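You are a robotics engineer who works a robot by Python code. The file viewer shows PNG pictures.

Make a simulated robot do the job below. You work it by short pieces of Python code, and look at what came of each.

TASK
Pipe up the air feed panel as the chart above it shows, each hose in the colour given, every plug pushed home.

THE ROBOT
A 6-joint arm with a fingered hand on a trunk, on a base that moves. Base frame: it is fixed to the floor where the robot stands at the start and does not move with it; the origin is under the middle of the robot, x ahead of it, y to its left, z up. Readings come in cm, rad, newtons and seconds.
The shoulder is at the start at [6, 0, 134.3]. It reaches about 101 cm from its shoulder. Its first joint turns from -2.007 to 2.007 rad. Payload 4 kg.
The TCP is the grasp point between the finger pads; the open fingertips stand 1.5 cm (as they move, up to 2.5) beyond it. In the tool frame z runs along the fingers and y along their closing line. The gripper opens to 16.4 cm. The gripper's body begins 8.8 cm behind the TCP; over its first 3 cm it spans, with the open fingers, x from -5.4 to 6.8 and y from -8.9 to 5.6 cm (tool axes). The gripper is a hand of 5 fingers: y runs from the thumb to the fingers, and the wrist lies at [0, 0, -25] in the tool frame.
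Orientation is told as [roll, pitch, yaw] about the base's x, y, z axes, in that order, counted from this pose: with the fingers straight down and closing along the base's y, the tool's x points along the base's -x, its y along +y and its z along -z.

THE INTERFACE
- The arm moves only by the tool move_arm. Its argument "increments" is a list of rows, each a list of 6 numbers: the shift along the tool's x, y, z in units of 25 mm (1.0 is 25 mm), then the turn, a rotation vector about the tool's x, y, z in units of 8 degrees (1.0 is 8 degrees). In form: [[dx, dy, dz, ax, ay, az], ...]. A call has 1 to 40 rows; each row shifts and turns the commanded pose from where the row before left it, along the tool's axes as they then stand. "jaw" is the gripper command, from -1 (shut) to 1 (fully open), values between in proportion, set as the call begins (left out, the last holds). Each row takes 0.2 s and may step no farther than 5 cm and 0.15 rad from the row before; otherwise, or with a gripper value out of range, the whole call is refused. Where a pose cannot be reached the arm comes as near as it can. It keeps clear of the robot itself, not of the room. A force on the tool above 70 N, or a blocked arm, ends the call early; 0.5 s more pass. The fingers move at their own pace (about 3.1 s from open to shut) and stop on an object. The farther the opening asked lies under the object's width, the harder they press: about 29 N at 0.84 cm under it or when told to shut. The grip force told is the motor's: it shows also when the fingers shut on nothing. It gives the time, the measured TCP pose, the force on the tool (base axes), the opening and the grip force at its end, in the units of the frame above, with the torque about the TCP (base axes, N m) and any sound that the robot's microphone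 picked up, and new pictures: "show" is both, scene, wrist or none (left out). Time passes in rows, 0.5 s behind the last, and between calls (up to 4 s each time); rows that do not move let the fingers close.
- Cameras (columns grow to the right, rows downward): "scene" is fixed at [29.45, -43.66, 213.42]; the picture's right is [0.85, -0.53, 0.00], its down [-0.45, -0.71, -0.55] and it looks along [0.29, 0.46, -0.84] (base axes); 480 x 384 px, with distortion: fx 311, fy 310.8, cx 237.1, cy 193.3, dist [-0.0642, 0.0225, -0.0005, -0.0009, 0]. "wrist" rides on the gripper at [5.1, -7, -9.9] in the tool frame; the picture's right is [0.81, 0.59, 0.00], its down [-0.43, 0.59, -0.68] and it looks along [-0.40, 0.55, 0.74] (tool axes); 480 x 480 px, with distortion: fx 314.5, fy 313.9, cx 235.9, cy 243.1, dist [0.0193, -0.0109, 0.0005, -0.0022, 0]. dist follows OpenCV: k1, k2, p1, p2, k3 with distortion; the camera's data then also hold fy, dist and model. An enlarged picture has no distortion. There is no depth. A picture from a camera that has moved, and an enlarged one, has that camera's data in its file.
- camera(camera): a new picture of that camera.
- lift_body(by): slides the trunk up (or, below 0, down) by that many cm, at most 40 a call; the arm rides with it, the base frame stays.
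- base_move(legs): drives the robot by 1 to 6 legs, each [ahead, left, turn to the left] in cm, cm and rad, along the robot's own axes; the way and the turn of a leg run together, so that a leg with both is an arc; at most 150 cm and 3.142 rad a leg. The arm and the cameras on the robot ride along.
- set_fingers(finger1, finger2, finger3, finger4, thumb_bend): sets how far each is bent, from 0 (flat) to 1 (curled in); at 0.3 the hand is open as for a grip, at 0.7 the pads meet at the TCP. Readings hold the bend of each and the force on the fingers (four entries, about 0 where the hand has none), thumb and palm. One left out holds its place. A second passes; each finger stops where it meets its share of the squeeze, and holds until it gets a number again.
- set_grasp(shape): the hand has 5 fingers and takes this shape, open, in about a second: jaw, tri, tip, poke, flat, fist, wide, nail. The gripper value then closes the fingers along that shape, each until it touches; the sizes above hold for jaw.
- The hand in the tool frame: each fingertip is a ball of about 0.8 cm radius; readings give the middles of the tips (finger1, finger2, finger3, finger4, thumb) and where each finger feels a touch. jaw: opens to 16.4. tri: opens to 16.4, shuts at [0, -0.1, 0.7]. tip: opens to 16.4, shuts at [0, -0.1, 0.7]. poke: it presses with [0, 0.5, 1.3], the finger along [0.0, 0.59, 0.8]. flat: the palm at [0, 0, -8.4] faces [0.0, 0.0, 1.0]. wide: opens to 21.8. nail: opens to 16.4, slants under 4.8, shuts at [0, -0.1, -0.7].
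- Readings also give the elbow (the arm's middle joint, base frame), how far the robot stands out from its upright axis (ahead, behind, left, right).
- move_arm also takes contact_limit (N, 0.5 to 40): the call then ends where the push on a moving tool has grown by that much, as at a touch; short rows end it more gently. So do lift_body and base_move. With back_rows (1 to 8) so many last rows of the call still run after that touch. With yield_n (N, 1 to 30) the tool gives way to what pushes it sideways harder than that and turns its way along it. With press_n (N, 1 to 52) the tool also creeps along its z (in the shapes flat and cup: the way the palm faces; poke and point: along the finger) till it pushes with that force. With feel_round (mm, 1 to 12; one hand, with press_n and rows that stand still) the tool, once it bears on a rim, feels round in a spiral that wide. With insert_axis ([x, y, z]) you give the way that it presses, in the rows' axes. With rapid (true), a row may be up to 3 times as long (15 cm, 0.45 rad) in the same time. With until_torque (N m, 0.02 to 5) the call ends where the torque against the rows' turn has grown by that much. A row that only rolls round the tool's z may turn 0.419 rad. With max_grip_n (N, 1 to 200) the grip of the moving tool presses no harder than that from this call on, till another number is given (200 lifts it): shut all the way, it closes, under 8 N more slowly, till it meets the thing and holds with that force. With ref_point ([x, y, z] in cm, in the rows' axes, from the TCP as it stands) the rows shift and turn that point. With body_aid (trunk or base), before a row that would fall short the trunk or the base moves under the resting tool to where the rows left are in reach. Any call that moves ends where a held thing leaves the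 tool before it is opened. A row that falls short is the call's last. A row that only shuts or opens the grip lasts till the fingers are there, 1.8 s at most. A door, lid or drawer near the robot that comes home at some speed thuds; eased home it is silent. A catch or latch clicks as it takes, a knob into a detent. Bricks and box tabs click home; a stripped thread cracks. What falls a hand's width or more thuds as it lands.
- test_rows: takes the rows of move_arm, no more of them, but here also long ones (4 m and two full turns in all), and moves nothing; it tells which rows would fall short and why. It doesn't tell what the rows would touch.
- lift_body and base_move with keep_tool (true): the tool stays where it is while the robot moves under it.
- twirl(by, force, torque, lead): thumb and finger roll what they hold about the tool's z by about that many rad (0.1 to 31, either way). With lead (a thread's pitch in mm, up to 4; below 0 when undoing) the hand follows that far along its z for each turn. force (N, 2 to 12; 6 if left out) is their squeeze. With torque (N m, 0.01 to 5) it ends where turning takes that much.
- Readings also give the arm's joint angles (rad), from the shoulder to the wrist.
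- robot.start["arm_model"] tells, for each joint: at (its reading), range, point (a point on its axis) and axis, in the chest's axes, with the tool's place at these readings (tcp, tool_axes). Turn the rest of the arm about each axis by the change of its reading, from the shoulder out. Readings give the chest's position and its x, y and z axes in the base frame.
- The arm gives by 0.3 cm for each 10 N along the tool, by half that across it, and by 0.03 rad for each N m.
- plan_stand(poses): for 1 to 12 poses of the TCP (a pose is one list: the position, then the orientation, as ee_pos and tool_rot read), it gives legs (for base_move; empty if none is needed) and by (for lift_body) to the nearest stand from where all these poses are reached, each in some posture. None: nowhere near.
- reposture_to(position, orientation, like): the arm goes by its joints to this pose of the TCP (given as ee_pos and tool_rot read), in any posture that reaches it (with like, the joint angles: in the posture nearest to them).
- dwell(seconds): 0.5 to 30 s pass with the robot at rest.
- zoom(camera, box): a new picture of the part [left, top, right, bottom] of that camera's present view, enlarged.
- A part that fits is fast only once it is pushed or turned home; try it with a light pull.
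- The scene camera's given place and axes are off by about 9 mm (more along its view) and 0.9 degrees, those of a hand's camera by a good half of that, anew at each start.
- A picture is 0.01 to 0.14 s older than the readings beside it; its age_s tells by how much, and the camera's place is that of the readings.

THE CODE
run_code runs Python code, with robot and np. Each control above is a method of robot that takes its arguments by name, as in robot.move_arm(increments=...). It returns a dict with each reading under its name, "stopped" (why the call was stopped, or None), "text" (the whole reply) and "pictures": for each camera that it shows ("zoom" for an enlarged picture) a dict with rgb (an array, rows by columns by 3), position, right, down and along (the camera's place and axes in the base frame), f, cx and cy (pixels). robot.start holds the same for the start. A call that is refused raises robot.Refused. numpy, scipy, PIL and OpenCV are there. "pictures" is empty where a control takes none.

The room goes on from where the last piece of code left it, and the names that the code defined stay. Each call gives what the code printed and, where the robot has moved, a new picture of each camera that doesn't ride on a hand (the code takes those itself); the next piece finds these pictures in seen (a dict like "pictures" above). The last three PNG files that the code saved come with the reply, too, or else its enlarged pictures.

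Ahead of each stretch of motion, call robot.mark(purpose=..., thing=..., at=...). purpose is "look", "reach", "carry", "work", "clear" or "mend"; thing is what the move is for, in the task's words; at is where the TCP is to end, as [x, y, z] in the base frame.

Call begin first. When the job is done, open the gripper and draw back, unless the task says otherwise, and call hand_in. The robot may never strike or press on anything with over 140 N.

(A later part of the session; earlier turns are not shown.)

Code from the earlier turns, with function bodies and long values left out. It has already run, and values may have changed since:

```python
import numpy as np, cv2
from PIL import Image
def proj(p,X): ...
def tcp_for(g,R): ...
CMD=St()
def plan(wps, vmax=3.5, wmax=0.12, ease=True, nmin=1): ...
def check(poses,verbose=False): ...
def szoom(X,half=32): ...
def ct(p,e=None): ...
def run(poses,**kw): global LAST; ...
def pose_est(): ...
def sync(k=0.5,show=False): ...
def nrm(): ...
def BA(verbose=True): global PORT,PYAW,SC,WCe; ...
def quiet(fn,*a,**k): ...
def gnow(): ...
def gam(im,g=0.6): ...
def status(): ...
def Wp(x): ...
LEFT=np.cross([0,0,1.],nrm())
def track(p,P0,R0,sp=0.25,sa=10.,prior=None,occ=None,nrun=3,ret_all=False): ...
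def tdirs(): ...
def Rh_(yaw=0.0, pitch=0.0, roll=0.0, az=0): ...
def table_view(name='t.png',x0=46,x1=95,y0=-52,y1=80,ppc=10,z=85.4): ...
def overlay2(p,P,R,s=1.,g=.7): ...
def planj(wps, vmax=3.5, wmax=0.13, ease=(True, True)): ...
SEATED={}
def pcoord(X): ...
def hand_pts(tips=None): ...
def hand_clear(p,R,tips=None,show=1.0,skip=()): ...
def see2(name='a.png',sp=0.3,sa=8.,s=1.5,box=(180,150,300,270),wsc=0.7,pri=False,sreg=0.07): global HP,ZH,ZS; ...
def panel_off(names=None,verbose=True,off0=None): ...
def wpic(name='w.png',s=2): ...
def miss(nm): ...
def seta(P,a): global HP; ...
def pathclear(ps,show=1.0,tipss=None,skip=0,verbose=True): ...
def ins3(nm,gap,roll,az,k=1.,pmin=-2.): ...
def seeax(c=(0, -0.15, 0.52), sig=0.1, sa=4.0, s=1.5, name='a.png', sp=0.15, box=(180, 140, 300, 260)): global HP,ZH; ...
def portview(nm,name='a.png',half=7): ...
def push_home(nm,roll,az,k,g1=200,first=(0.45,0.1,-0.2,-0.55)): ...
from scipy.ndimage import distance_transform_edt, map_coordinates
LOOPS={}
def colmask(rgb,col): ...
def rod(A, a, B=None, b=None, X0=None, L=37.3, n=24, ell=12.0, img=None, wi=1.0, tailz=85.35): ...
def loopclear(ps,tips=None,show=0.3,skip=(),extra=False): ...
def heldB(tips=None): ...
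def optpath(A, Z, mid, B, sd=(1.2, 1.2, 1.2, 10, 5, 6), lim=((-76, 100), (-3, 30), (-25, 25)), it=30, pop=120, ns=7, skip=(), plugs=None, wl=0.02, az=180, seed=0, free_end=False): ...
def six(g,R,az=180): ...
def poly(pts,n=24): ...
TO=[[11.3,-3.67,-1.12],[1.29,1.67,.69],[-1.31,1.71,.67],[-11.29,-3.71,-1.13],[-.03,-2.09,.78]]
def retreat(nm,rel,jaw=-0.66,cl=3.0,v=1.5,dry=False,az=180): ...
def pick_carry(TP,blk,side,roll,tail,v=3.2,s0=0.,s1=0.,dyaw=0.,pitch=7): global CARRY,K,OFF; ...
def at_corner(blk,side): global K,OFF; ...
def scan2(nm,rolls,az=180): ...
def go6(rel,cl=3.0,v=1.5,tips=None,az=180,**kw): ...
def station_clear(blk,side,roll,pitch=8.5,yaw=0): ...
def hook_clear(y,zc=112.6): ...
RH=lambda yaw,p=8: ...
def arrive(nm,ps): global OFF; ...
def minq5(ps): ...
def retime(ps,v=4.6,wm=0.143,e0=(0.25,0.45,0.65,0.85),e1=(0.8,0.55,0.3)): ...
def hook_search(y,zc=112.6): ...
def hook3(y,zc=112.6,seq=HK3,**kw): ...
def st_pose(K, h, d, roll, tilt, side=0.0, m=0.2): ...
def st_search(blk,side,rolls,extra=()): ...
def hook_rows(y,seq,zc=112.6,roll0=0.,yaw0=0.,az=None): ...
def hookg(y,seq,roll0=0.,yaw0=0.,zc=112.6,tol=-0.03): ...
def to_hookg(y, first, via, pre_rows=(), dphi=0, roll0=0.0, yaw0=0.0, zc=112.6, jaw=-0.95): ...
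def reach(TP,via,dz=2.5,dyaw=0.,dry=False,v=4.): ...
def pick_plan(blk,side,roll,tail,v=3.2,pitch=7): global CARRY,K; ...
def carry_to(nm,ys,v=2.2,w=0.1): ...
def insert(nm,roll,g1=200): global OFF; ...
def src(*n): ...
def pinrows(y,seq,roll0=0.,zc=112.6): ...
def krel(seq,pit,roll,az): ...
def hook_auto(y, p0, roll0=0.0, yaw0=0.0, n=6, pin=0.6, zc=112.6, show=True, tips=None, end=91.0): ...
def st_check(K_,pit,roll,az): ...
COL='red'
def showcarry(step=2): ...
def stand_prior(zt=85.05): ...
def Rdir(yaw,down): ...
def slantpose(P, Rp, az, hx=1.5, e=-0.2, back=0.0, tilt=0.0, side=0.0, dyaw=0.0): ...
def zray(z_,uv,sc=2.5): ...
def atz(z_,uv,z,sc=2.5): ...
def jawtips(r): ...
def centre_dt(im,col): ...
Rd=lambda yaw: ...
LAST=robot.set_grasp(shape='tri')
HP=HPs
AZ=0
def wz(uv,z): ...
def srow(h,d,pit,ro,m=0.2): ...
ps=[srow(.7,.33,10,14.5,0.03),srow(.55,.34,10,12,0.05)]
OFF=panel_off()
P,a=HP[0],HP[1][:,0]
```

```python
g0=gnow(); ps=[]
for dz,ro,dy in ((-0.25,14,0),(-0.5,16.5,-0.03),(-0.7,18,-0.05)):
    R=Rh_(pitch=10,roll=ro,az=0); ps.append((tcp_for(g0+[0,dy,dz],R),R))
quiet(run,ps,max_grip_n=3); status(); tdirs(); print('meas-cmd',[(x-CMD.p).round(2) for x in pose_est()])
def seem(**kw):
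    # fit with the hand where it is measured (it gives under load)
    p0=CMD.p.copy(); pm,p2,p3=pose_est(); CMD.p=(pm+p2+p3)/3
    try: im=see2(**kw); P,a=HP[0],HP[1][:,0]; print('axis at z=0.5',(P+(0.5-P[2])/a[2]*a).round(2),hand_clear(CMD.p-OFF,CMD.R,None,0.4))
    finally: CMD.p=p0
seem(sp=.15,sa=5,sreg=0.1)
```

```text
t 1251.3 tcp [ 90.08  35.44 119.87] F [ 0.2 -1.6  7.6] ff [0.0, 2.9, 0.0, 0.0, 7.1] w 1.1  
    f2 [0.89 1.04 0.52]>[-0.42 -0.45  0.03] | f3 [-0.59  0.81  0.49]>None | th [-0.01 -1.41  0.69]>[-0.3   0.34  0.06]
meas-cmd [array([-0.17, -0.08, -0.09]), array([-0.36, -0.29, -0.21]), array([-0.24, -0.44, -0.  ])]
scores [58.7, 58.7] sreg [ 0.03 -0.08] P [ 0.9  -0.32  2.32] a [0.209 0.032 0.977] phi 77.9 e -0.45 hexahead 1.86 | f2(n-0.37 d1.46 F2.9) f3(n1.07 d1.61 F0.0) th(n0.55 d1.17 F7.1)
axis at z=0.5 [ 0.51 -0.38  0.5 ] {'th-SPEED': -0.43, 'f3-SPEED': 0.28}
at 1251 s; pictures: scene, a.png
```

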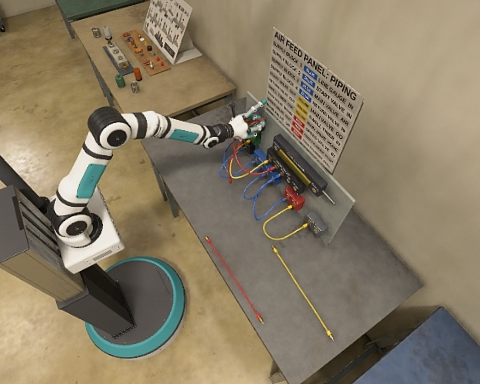

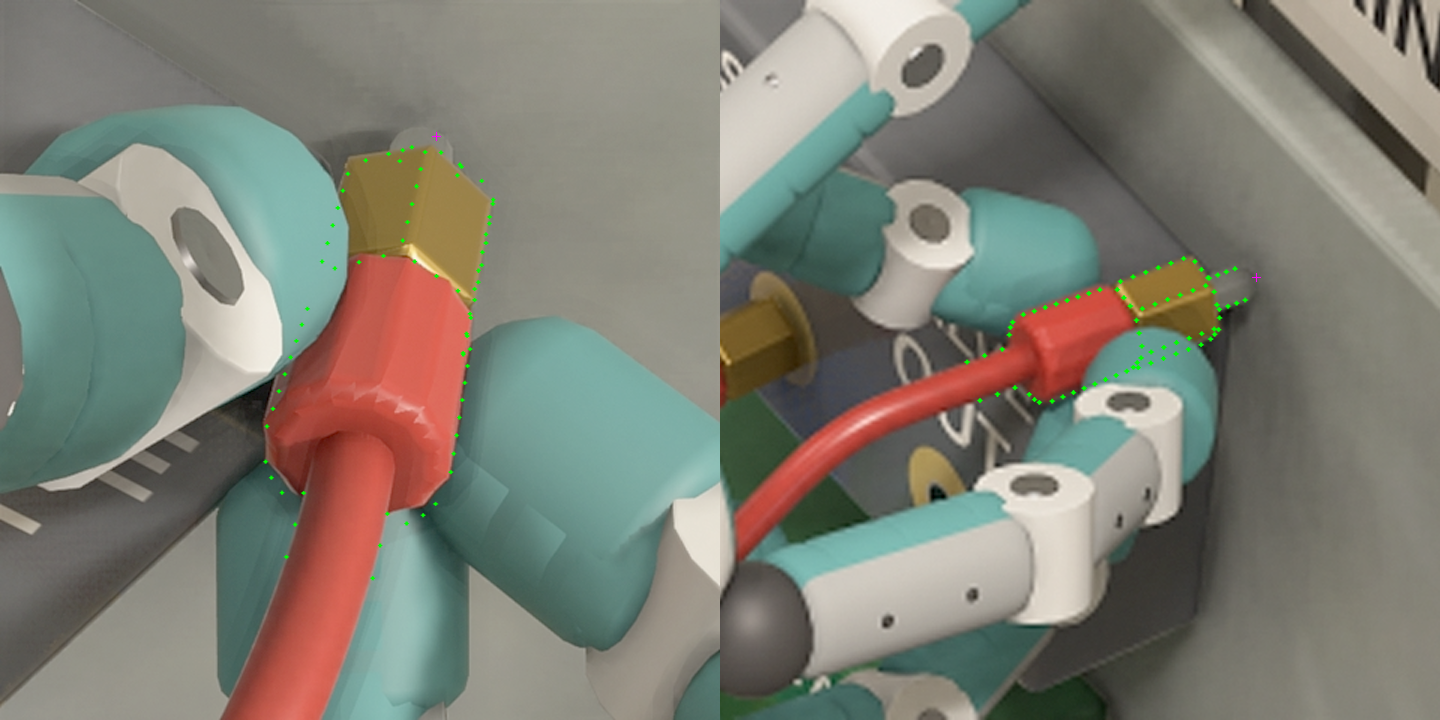

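```python
g0=gnow(); R=Rh_(pitch=9,roll=17,az=0); ps=[(tcp_for(g0+[0,0,0.25],R),R),(tcp_for(g0+[-0.05,0,0.5],R),R)]
quiet(run,ps+[ps[-1]],jaw=-1,max_grip_n=7); status(); tdirs(); print('meas-cmd',[(x-CMD.p).round(2) for x in pose_est()]); sync(0.7); seem(sp=.15,sa=5,sreg=0.1)
```

```text
t 1252.5 tcp [ 90.03  35.44 120.36] F [ 0.6 -1.4 -0.5] ff [0.0, 4.3, 0.0, 0.1, 3.8] w 1.15  
    f2 [0.74 1.06 0.46]>[-0.26 -0.49  0.16] | f3 [-0.82  0.79  0.5 ]>None | th [-0.01 -1.41  0.69]>[0.   0.61 0.09]
meas-cmd [array([-0.18, -0.03, -0.49]), array([-0.1 , -0.06, -0.49]), array([-0.2 , -0.44, -0.24])]
scores [69.8, 66.6] sreg [-0.05  0.01] P [ 0.81 -0.3   2.33] a [0.211 0.05  0.976] phi 77.8 e -0.45 hexahead 1.88 | f2(n-0.33 d1.48 F4.3) f3(n1.21 d1.70 F0.0) th(n0.46 d1.12 F3.8)
axis at z=0.5 [ 0.41 -0.39  0.5 ] {'th-SPEED': -0.25, 'f3-SPEED': 0.11, 'f4-SPEED': 0.38}
at 1253 s; pictures: scene, a.png
```

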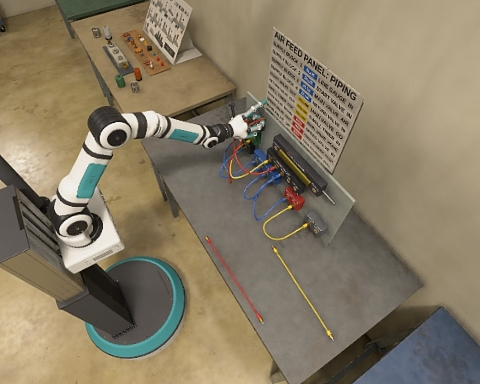

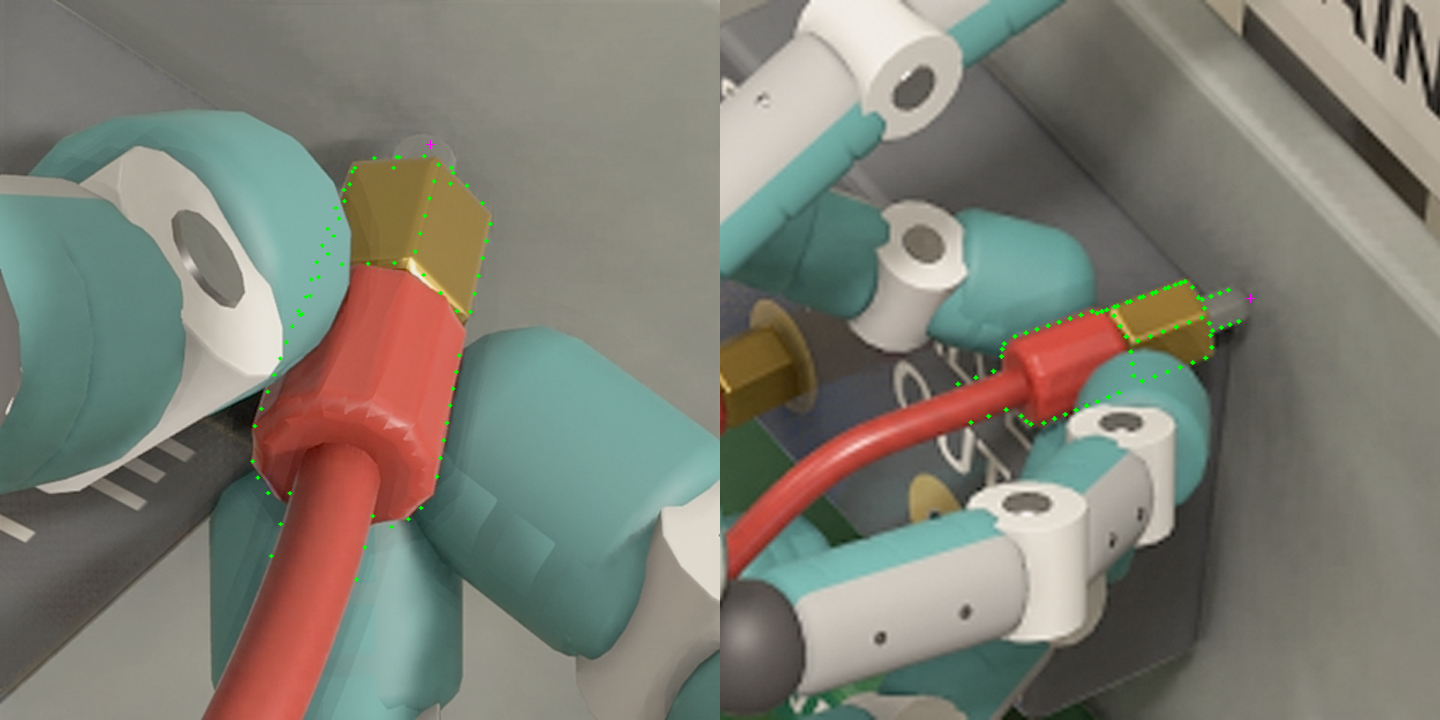

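```python
p=CMD.p+[0,-0.1,0.3]; quiet(run,[(p,CMD.R.copy())]*2,max_grip_n=16); status(); tdirs(); print('meas-cmd',[(x-CMD.p).round(2) for x in pose_est()]); sync(0.5); seem(sp=.15,sa=5,sreg=0.1)
```

```text
t 1253.4 tcp [ 89.93  35.31 120.32] F [-0.5 -0.7 -0.2] ff [0.1, 9.7, 0.1, 0.0, 8.9] w 1.16  
    f2 [0.59 1.04 0.53]>[-0.18 -0.52  0.08] | f3 [-0.6   0.72  0.37]>None | th [ 0.03 -1.31  0.58]>[0.1  0.49 0.03]
meas-cmd [array([-0.16, -0.02, -0.25]), array([ 0.06, -0.11, -0.14]), array([-0.1 , -0.42,  0.14])]
scores [69.5, 68.7] sreg [-0.09 -0.05] P [ 0.83 -0.3   2.29] a [0.23  0.042 0.972] phi 76.7 e -0.39 hexahead 1.91 | f2(n-0.17 d1.42 F9.7) f3(n0.95 d1.46 F0.1) th(n0.39 d1.01 F8.9)
axis at z=0.5 [ 0.41 -0.38  0.5 ] {'th-SPEED': 0.06, 'f4-SPEED': 0.25, 'f3-SPEED': 0.25}
at 1253 s; pictures: scene, a.png
```

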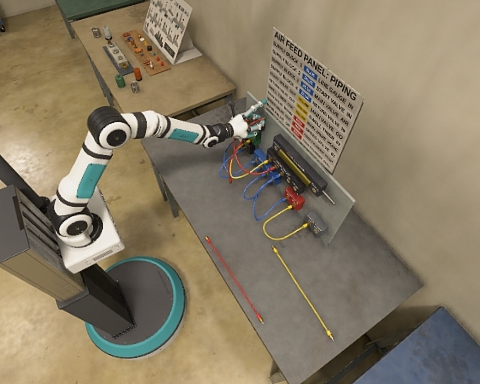

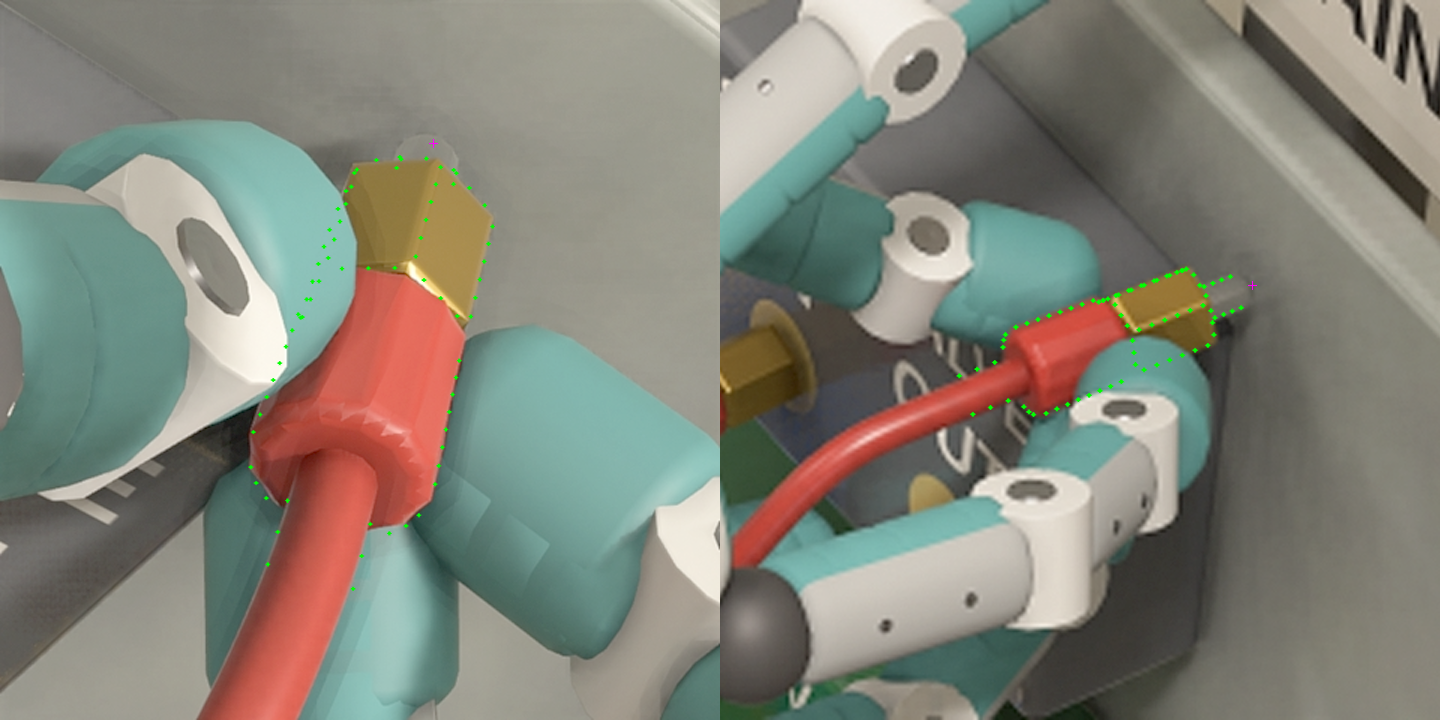

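```python
NM='SPEED_OUT'; scan2(NM,[20,30,40,50,60],0)
for r_ in (35,45):
    g,R=ins3(NM,-1.4,r_,0,1); print(r_,hand_clear(tcp_for(g,R)-OFF,R,None,1.0),(R@HP[1][:,0]).round(3))
```

```text
20 [ -6.  39. 100.  -2. -37. 111.] m44 {'th-plug SPEED_IN': 0.5} loops {'f4-SPEED_IN': (-1.02, 'row 0', 'f42', '9cm')}
30 [ -5.  39. 100.  -6. -39. 124.] m42 {} loops {'f4-SPEED_IN': (-0.84, 'row 0', 'f42', '8cm')}
40 [ -5.  40. 100.  -9. -42. 136.] m36 {} loops {'f4-SPEED_IN': (-0.4, 'row 0', 'f42', '7cm')}
50 [ -4.  41. 100. -12. -45. 147.] m25 {} loops {'f4-SPEED_IN': (0.07, 'row 0', 'f42', '7cm')}
60 [ -4.  42. 100. -13. -48. 158.] m14 {} loops {}
35 {'f2-SPEED': 0.49, 'th-SPEED': 0.67, 'f3-SPEED': 0.93} [1.    0.011 0.003]
45 {'f2-SPEED': 0.49, 'th-SPEED': 0.67, 'f3-SPEED': 0.93} [1.    0.011 0.003]
at 1253 s; pictures: none, as the robot has not moved
```

```python
ROLL=55; Zs=six(*ins3(NM,1.0,ROLL,AZ,1),AZ); A0=six(gnow(),CMD.R,AZ); A=A0+[-0.5,-0.1,0.9,0,0,0]; print(A.round(1),Zs.round(1))
mids=[A+[-2.2,0,2.3,5,0,0],A+[-4,1.5,1.5,28,0,0],Zs+[-0.9,0.2,2.5,0,0,0]]
M=optpath(A,Zs,mids,heldB(),az=AZ,it=35,lim=((-76,62),(-3,14),(-25,25))); print(M.round(1))
ps,ok=carry_to(NM,[A]+list(M)+[Zs]); print(ok)
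def pinpath(ps):
    P,a=HP[0],HP[1][:,0]; return [pcoord(p-OFF+R@(P+a))[0].round(1).tolist() for p,R in ps]
print(pinpath(ps))
```

```text
[ 90.   35.4 121.1  17.    9.    0. ] [ 86.3  38.5 114.3  55.    5.6  12.1]
cost 0.34
[[ 88.4  34.3 121.7  31.1   9.7   4.9]
 [ 87.5  35.  120.8  43.3   9.6   7.4]
 [ 86.9  36.8 117.6  49.6   8.2   9.9]]
rows 11 margin 20 deg, max dq 0.17, min|q5| 32, end q [ -4.  39. 104. -12. -48. 152.]
clear {'f4-plug SPEED_IN': (0.09, 6)}
loops {}
True
[[2.8, 35.1, 121.3], [2.3, 34.8, 121.7], [1.7, 34.3, 122.0], [1.2, 34.0, 122.0], [0.7, 34.1, 121.8], [0.4, 34.5, 121.2], [0.0, 35.1, 120.2], [-0.3, 36.2, 118.2], [-0.7, 37.2, 116.4], [-0.9, 37.9, 115.1], [-1.0, 38.2, 114.5]]
at 1253 s; pictures: none, as the robot has not moved
```

```python
M2=M+np.array([[-0.3,0.2,0.8,1,0,0],[-0.7,0.4,1.0,3,0,0],[-0.8,0.5,0.6,4,0,0]])
ps,ok=carry_to(NM,[A]+list(M2)+[Zs]); print(ok,pinpath(ps))
if ok: arrive(NM,ps); z_=szoom(np.array([79,35,103.]),34); Image.fromarray(cv2.resize(gam(z_['rgb'],.8),None,fx=2,fy=2)).save('t.png')
```

```text
rows 12 margin 20 deg, max dq 0.16, min|q5| 32, end q [ -4.  39. 104. -12. -48. 152.]
clear {'f4-plug SPEED_IN': (0.46, 2)}
loops {}
True [[2.8, 35.1, 121.3], [2.2, 34.9, 122.0], [1.6, 34.5, 122.5], [1.0, 34.2, 122.8], [0.4, 34.2, 122.7], [-0.0, 34.6, 122.4], [-0.5, 35.0, 121.9], [-0.9, 35.9, 120.5], [-1.2, 36.9, 118.4], [-1.2, 37.6, 116.6], [-1.1, 38.0, 115.2], [-1.0, 38.2, 114.5]]
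t 1256.2 tcp [ 85.67  38.24 114.18] F [0.4 0.4 0.4] ff [0.0, 10.1, 3.7, 0.1, 9.4] w 1.15  
    f2 [0.71 0.84 0.51]>[-0.33 -0.47  0.  ] | f3 [-0.62  0.59  0.4 ]>[ 0.53 -0.12  0.07] | th [ 0.01 -1.43  0.75]>[ 0.13  0.48 -0.06]
SPEED_OUT [-0.07 -0.01  0.12] 96% => off [-0.08 -0.01  0.14] sd [0.13 0.04 0.1 ]
scores [40.0, 40.0] sreg [-0.04 -0.05] P [ 0.79 -0.21  2.45] a [0.23  0.068 0.971] phi 76.7 e -0.32 hexahead 1.98 | f2(n-0.37 d1.23 F10.1) f3(n0.90 d1.31 F3.7) th(n0.37 d1.16 F9.4)
pin end: gap 0.92 left 0.11 up -0.05 | tilt left -1.0 up -1.1
at 1256 s; pictures: scene, a.png, t.png
```

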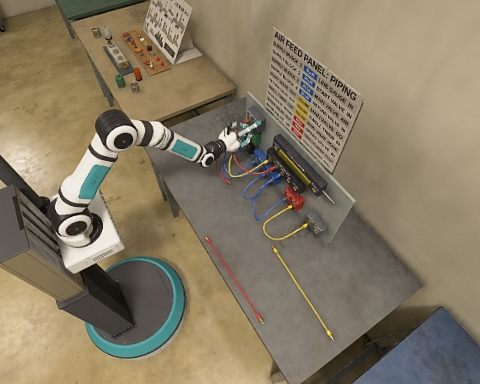

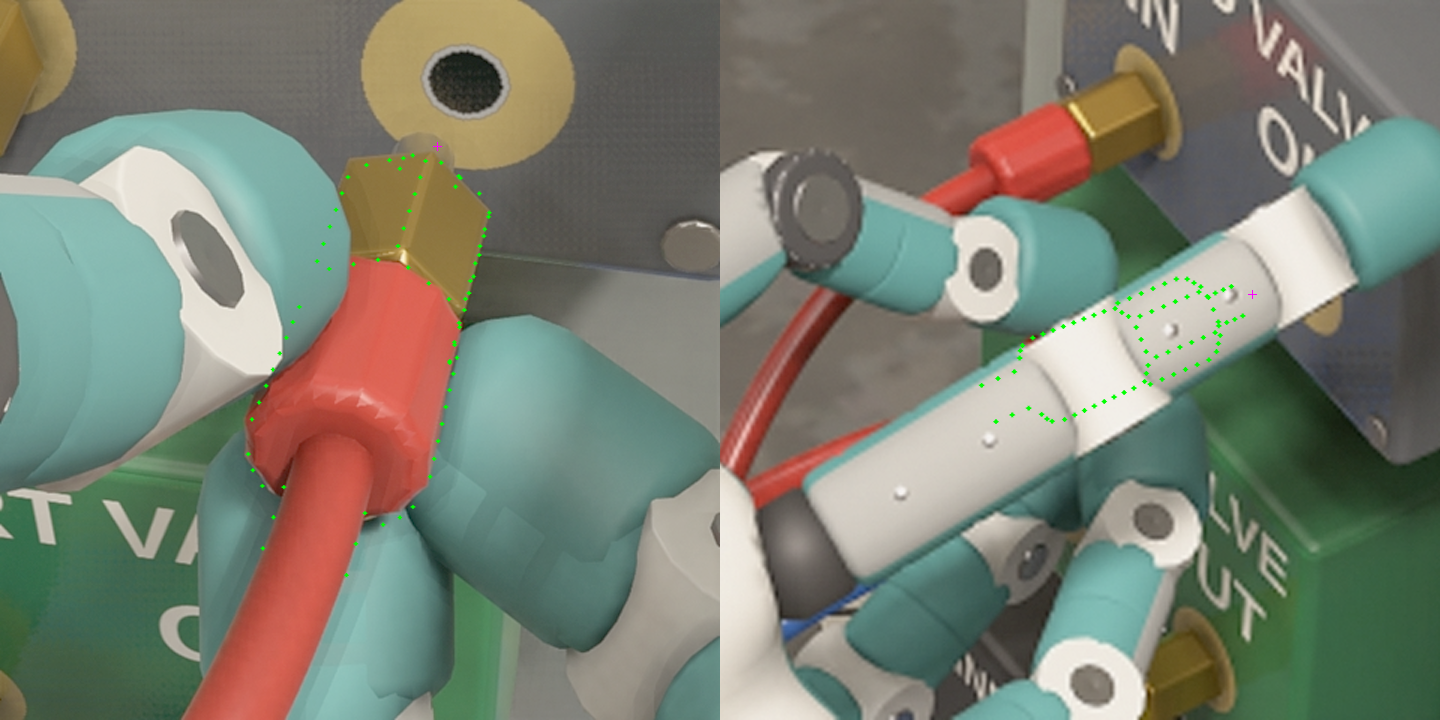

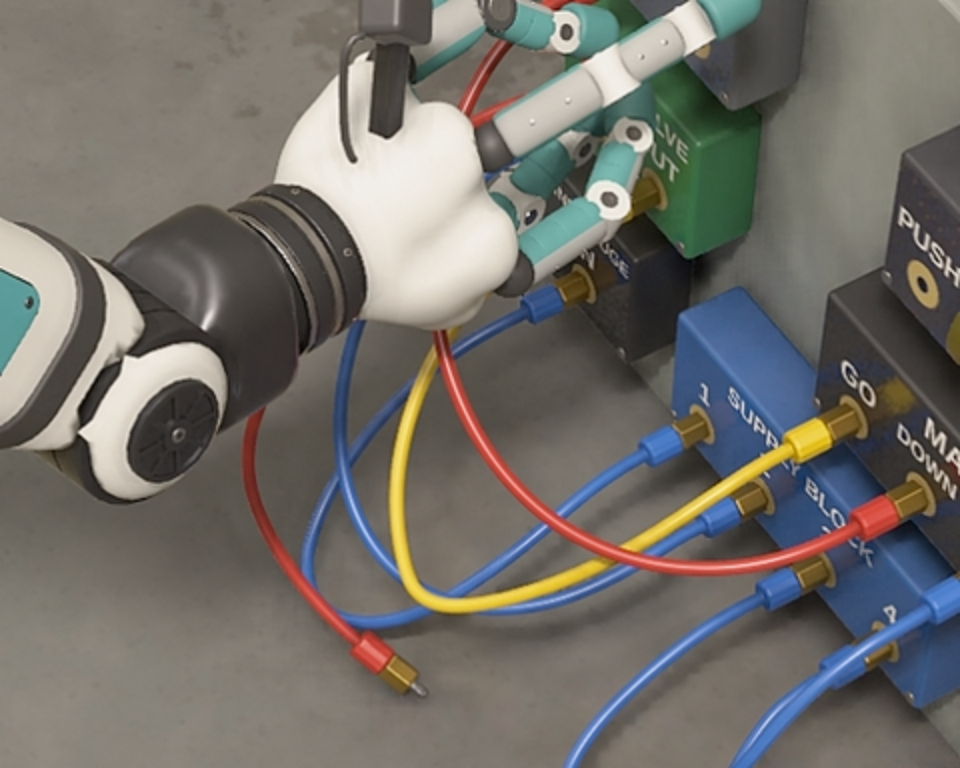

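```python
seta([0.81,-0.29,2.32],[0.225,0.048,0.973]); HPk=HP
g,R=ins3(NM,0.4,ROLL,AZ,1); quiet(run,plan([(g,R)],1.0,0.06,False)); status(); OFF=panel_off(); miss(NM)
ZH=ct(robot.zoom(camera='wrist',box=[180,135,300,255])['pictures']['zoom']); im=overlay2(ZH,*HP,1.5,.6)
for d_ in (0,0.4,1.0):
    uv=proj(ZH,CMD.R.T@(PORT[NM]+OFF-d_*nrm()-CMD.p))[0]*1.5; cv2.drawMarker(im,tuple(uv.round().astype(int).tolist()),(0,0,255),0,8,1)
Image.fromarray(im).save('a.png'); print([(x-CMD.p).round(2) for x in pose_est()])
```

```text
t 1257.1 tcp [ 86.28  38.13 114.15] F [ 0.  -0.1 -0.4] ff [0.0, 10.0, 4.3, 0.0, 9.6] w 1.11  
SPEED_OUT [-0.06  0.03  0.28] 83% => off [-0.04  0.03  0.27] sd [0.13 0.04 0.09]
pin end: gap 0.44 left -0.04 up -0.13 | tilt left -0.1 up 0.1
[array([ 0.03,  0.06, -0.21]), array([ 0.13,  0.06, -0.12]), array([ 0.01, -0.29,  0.23])]
at 1257 s; pictures: scene, a.png
```

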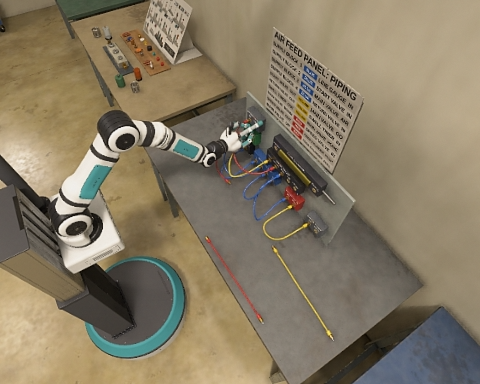

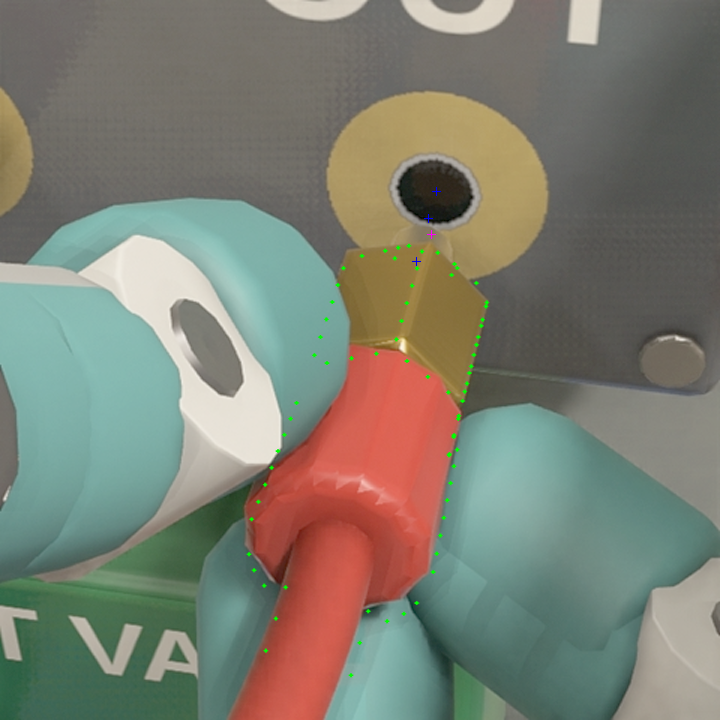

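```python
im=seeax(c=(0.38,-0.36,0.5),sig=0.06,sa=3,sp=0.12); miss(NM)
e=Wp(HP[0]+HP[1][:,0])-PORT[NM]-OFF; a=CMD.R@HP[1][:,0]
if np.hypot(e@LEFT,e[2])<0.25 and a@nrm()>np.cos(np.radians(4)):
    ok=push_home(NM,ROLL,AZ,1,g1=200,first=(0.15,-0.2,-0.55)); print(ok); tdirs(); portview(NM,'b.png',half=10); wpic('w.png')
```

```text
scores [34.0, 34.0, 33.9] P [ 0.76 -0.18  2.45] a [0.21  0.086 0.974] phi 77.8 e -0.33 hexahead 1.97 | f2(n-0.36 d1.24 F10.0) f3(n0.92 d1.34 F4.3) th(n0.38 d1.15 F9.6)
pin end: gap 0.32 left -0.05 up -0.30 | tilt left -0.7 up -2.2
at 1257 s; pictures: a.png
```

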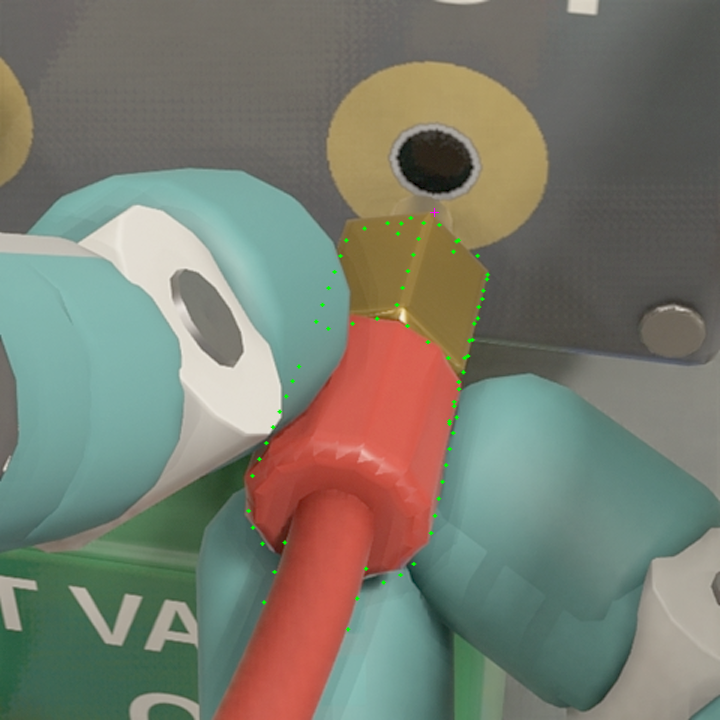

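```python
seta([0.77,-0.24,2.39],[0.21,0.06,0.974]); miss(NM)
ok=push_home(NM,ROLL,AZ,1,g1=200,first=(0.3,0.05,-0.25,-0.55)); print(ok); tdirs(); portview(NM,'b.png',half=10); wpic('w.png')
```

```text
pin end: gap 0.38 left -0.02 up -0.22 | tilt left 0.2 up -0.9
t 1258.3 tcp [ 87.21  38.17 114.31] F [-3.9  0.4  1. ] ff [0.1, 19.4, 10.1, 0.0, 21.4] w 1.18  
t 1259.3 tcp [ 88.26  38.19 114.31] F [-13.   -1.   -0.4] ff [0.0, 24.7, 13.1, 0.0, 27.8] w 1.19  ['heard: snap']
t 1260.2 tcp [ 87.45  38.18 114.31] F [ 4.7 -0.6 -0.8] ff [0.0, 18.9, 10.1, 0.0, 22.9] w 1.11  
gap at the pull -0.79
True
    f2 [0.66 0.75 0.44]>[-0.19 -0.46  0.2 ] | f3 [-0.49  0.6   0.36]>[ 0.34 -0.5  -0.02] | th [ 0.03 -1.31  0.59]>[0.07 0.4  0.02]
at 1260 s; pictures: scene, b.png, w.png
```

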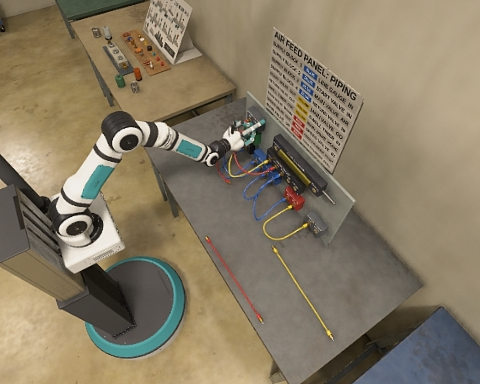

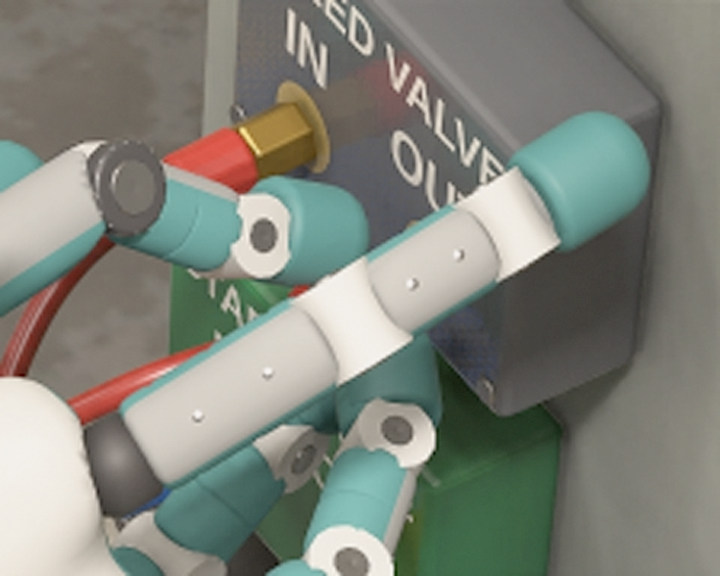

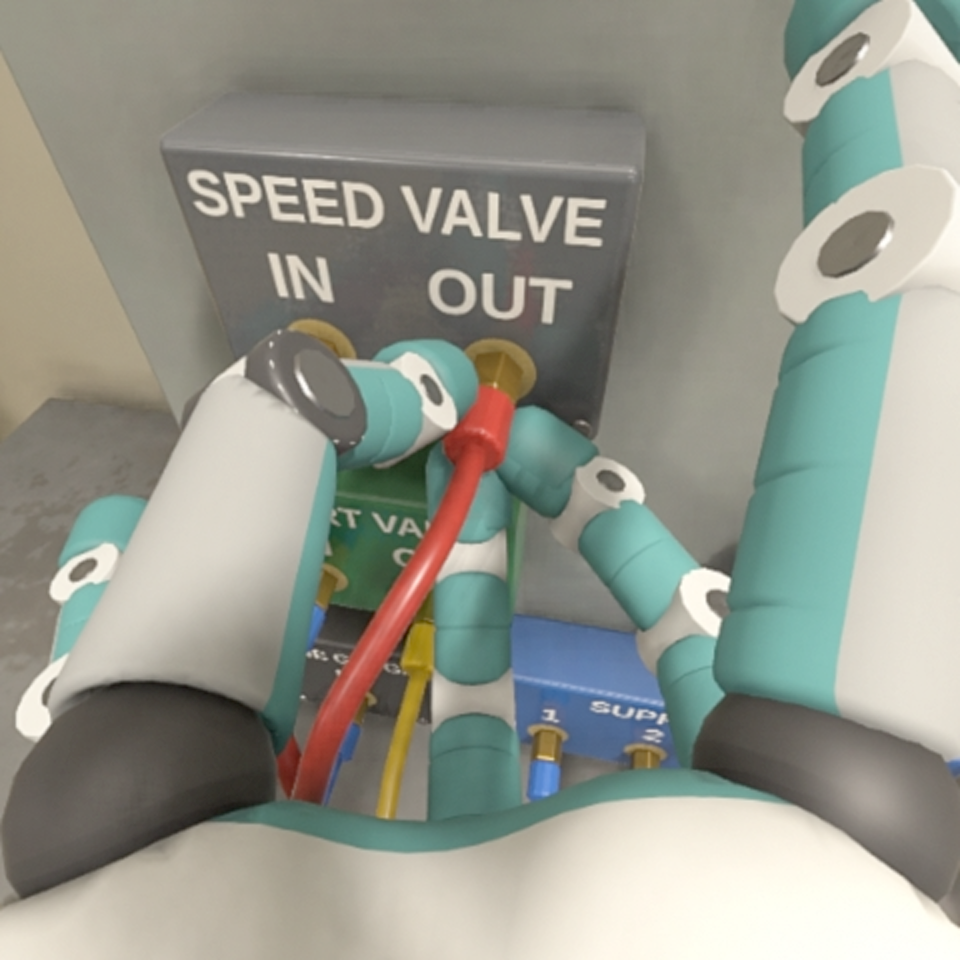

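```python
LOOPS[('SPEED_OUT','')]=poly([(87.2,38.2,114.5),(84.5,38.5,114.2),(82,39.5,113.2),(79.5,41,111.2),(76,42,107.5),(72,41.5,101),(69.5,39,93),(70.5,34,87.5)])
SEATED[NM]=COL; A=six(gnow()+0.15*nrm(),CMD.R,0); B=hand_pts(TO)[0]; Zr=np.array((-10,-4,10,-35,12,-10.))
mids=A+np.array([(-1.5,-0.7,0.7,0,0,0),(-3.5,-2,2.8,-4,2,-1),(-6.5,-3.5,6.5,-18,6,-5)])
M=optpath(A,A+Zr,mids,B,az=0,it=35); rel=np.vstack([M-A,Zr]); print(rel.round(1)); retreat(NM,rel,az=0,dry=True)
rel0=np.vstack([mids-A,Zr]); retreat(NM,rel0,az=0,dry=True)
```

```text
cost 0.44
[[ -2.7  -1.2   2.1  -9.6   3.2  -2.3]
 [ -5.2  -2.2   4.8 -17.9   6.1  -4.9]
 [ -7.6  -3.1   7.4 -26.4   8.8  -7.4]
 [-10.   -4.   10.  -35.   12.  -10. ]]
rows 12 margin 22 deg, max dq 0.09, min|q5| 25, end q [ -5.  13. 118.   6. -25. 105.]
clear {'th-plug SPEED_OUT': (0.33, 0), 'f3-plug SPEED_OUT': (0.43, 2)}
loops {}
not run
rows 13 margin 20 deg, max dq 0.13, min|q5| 25, end q [ -5.  13. 118.   6. -25. 105.]
clear {'th-plug SPEED_OUT': (0.26, 0)}
loops {}
not run
at 1260 s; pictures: none, as the robot has not moved
```

```python
retreat(NM,(rel+rel0)/2,az=0); LOOPS.pop(('SPEED_OUT',''))
portview(NM,'a.png',half=10); z_=szoom(np.array([76,35,99.]),36); Image.fromarray(cv2.resize(gam(z_['rgb'],.8),None,fx=2.5,fy=2.5,interpolation=cv2.INTER_CUBIC)).save('b.png'); table_view('t.png')
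```

```text
rows 12 margin 21 deg, max dq 0.12, min|q5| 25, end q [ -5.  13. 118.   6. -25. 105.]
clear {'th-plug SPEED_OUT': (0.31, 0), 'f3-plug SPEED_OUT': (0.44, 2)}
loops {}
t 1261.3 tcp [ 87.6   38.18 114.31] F [ 0.4  0.  -0.4] ff [0.0, 0.0, 0.0, 0.0, 0.1] w 2.94  
t 1267.7 tcp [ 77.58  34.21 124.53] F [-0.1  0.1 -0.2] ff [0.0, 0.0, 0.0, 0.0, 0.0] w 2.85
at 1268 s; pictures: scene, a.png, b.png, t.png
```

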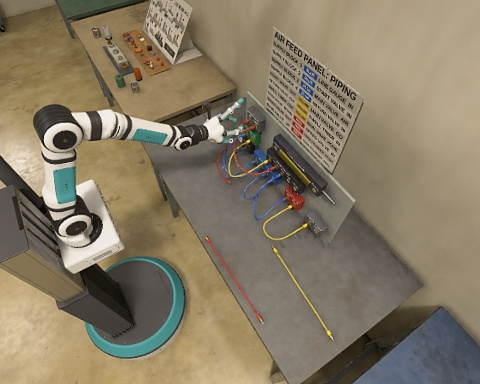

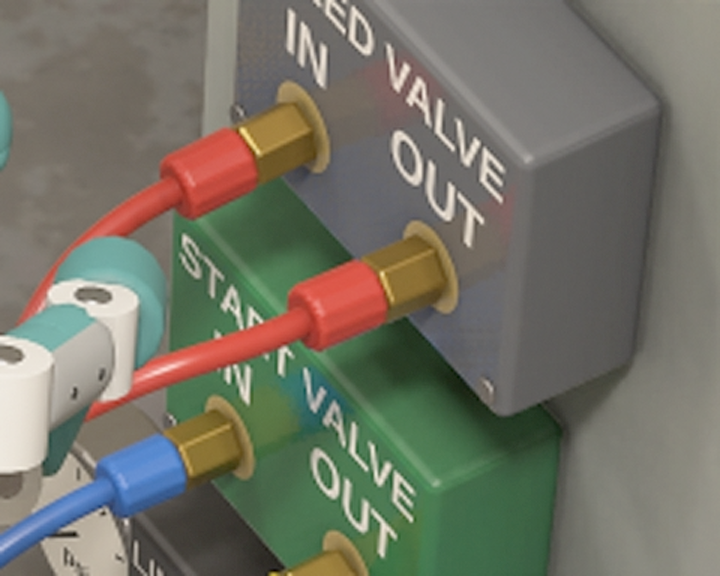

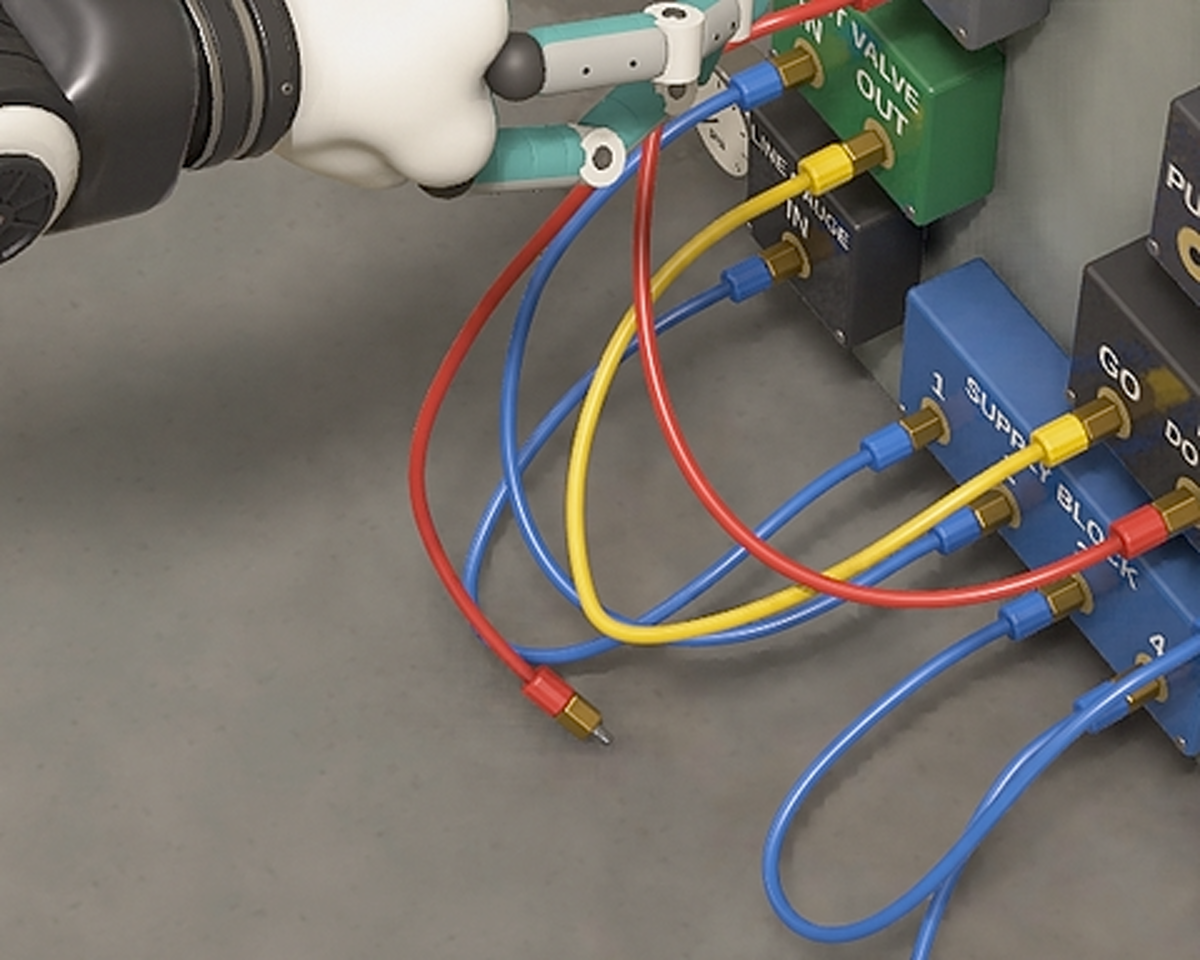

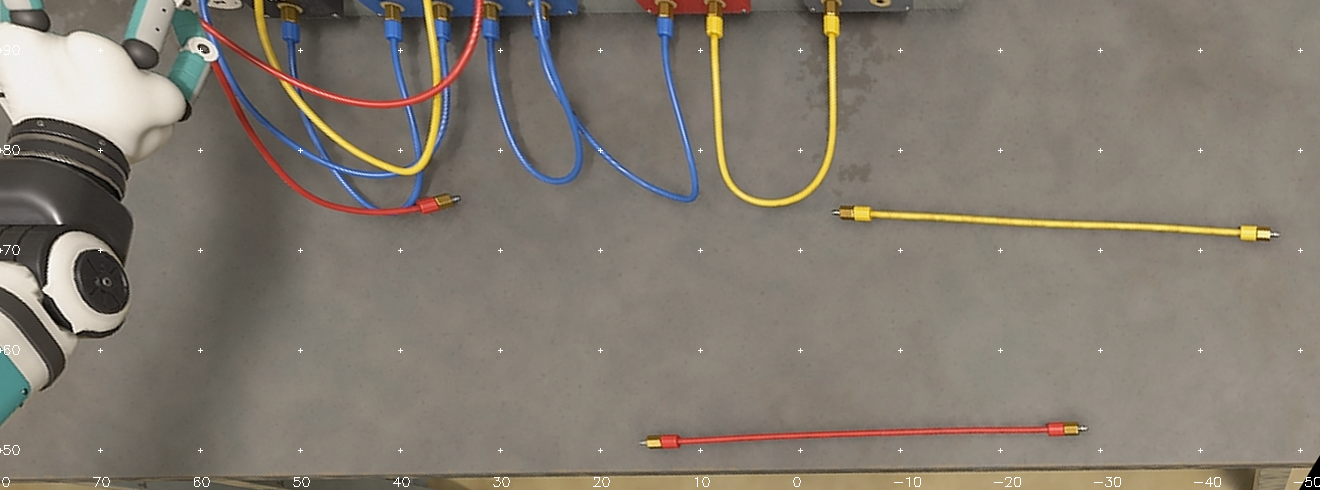

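```python
best=[]; pin=atz(z_,(605,738),85.3)
for dn in (10,25):
    sb=atz(z_,(535,678),85.3+3.75*np.sin(np.radians(dn))+0.2); a=pin-sb; a/=np.linalg.norm(a); R_=Rdir(np.degrees(np.arctan2(a[1],a[0])),dn); P_=pin-0.755*R_[:,0]+[0,0,.2]; zz=szoom(P_-1.5*R_[:,0],7)
    def low_prior(P,R): 
        a=R[:,:,0]; low=np.minimum(P[:,2]+0.755*a[:,2]-0.245,P[:,2]-0.63*np.sqrt(1-a[:,2]**2)); return 0.5*((low-85.05)/0.05)**2
    s,P_,R_=track(zz,P_,R_,0.3,8,low_prior); a=R_[:,0]; print(round(s,1),P_.round(2),'yaw %.1f down %.1f'%(np.degrees(np.arctan2(a[1],a[0])),np.degrees(np.arcsin(-a[2])))); best.append((s,P_,R_))
s,P_,R_=max(best,key=lambda b:b[0]); B_=P_-2.97*R_[:,0]; A_=PORT['SPEED_OUT']-3*nrm()
X0=poly([A_,(82,39,113),(77,41,108),atz(z_,(520,262),102),atz(z_,(415,470),94),atz(z_,(470,605),89),B_])
dt=distance_transform_edt(~cv2.morphologyEx(colmask(z_['rgb'],'red').astype(np.uint8),cv2.MORPH_OPEN,np.ones((2,2))).astype(bool)); sc=np.linalg.norm(X0.mean(0)-z_['position'])/z_['f']; Y=X0
for wi in (1.,2.): Y=rod(A_,-nrm(),B_,-R_[:,0],X0=Y,img=(z_,dt,sc),wi=wi)
print(Y[::2].round(1).tolist()); im=gam(z_['rgb'],.8).copy(); YT=Y
for uv in proj(z_,Y): cv2.circle(im,tuple(uv.round().astype(int).tolist()),2,(0,255,0),-1)
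Image.fromarray(cv2.resize(im,None,fx=2,fy=2)).save('b.png')
```

```text
47.0 [75.03 34.7  85.65] yaw -65.7 down 18.6
53.3 [74.97 34.78 85.71] yaw -56.5 down 32.9
[[87.2, 38.2, 114.5], [84.1, 38.2, 114.0], [81.3, 38.3, 112.7], [78.8, 38.4, 111.0], [76.5, 38.8, 108.9], [74.6, 39.4, 106.5], [73.1, 40.1, 103.9], [72.0, 40.7, 101.0], [71.3, 41.0, 98.0], [71.2, 40.9, 94.9], [71.5, 40.2, 92.0], [72.3, 38.8, 89.4], [73.6, 36.9, 87.3]]
at 1268 s; pictures: b.png
```

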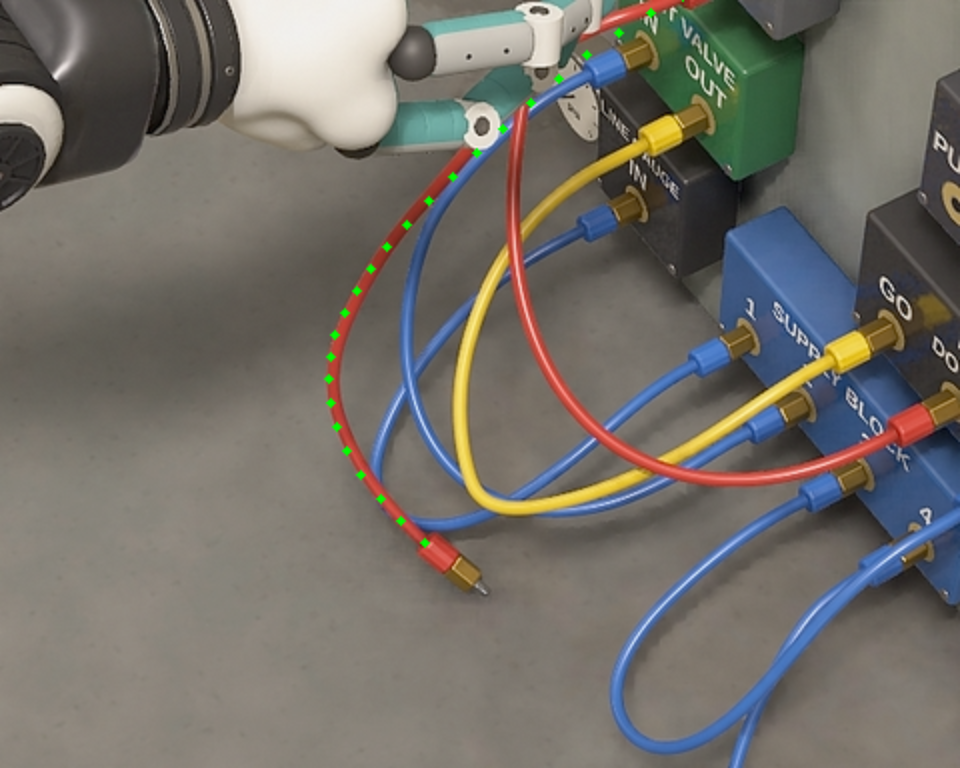

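```python
LOOPS[('SPEED_OUT','')]=YT
R=Rh_(pitch=38,roll=0,yaw=0,az=0); H=np.array([71.3,41.2,95.]); g=H-4.5*R[:,2]
ps,m,_,_=planj([(np.array([68.,38,116]),0.35),(np.array([65.,41,105]),0.85),(g,R)],4.,0.14); ps=retime(ps,4.,0.14,(0.4,0.75),(0.75,0.5,0.3)); m=check(ps); c=pathclear(ps,2,(TO,)); lc=loopclear(ps,TO,1.0)
if m>0.03 and c>0.5 and min([v[0] for v in lc.values()],default=1)>0:
    robot.mark(purpose='reach',thing='red hose: lead its free end out from under the loops',at=list(map(float,H+2*R[:,2])))
    quiet(run,ps,jaw=-0.6); status(); sync(0.6); wpic('b.png'); z2=szoom(np.array([72,40,94.]),22); Image.fromarray(cv2.resize(gam(z2['rgb'],.75),None,fx=2,fy=2,interpolation=cv2.INTER_CUBIC)).save('a.png')
```

```text
rows 11 margin 11 end q [-17.  32. 127.  25. -32.  79.] table 7.6 4.0 face 10.1 15.9
rows 11 margin 11 deg, max dq 0.10, min|q5| 26, end q [-17.  32. 127.  25. -32.  79.]
clear {}
loops {}
t 1270.6 tcp [67.27 40.95 98.15] F [-0.5  0.5  0.9] ff [0.0, 0.1, 0.1, 0.1, 0.0] w 3.28
at 1271 s; pictures: scene, b.png, a.png
```

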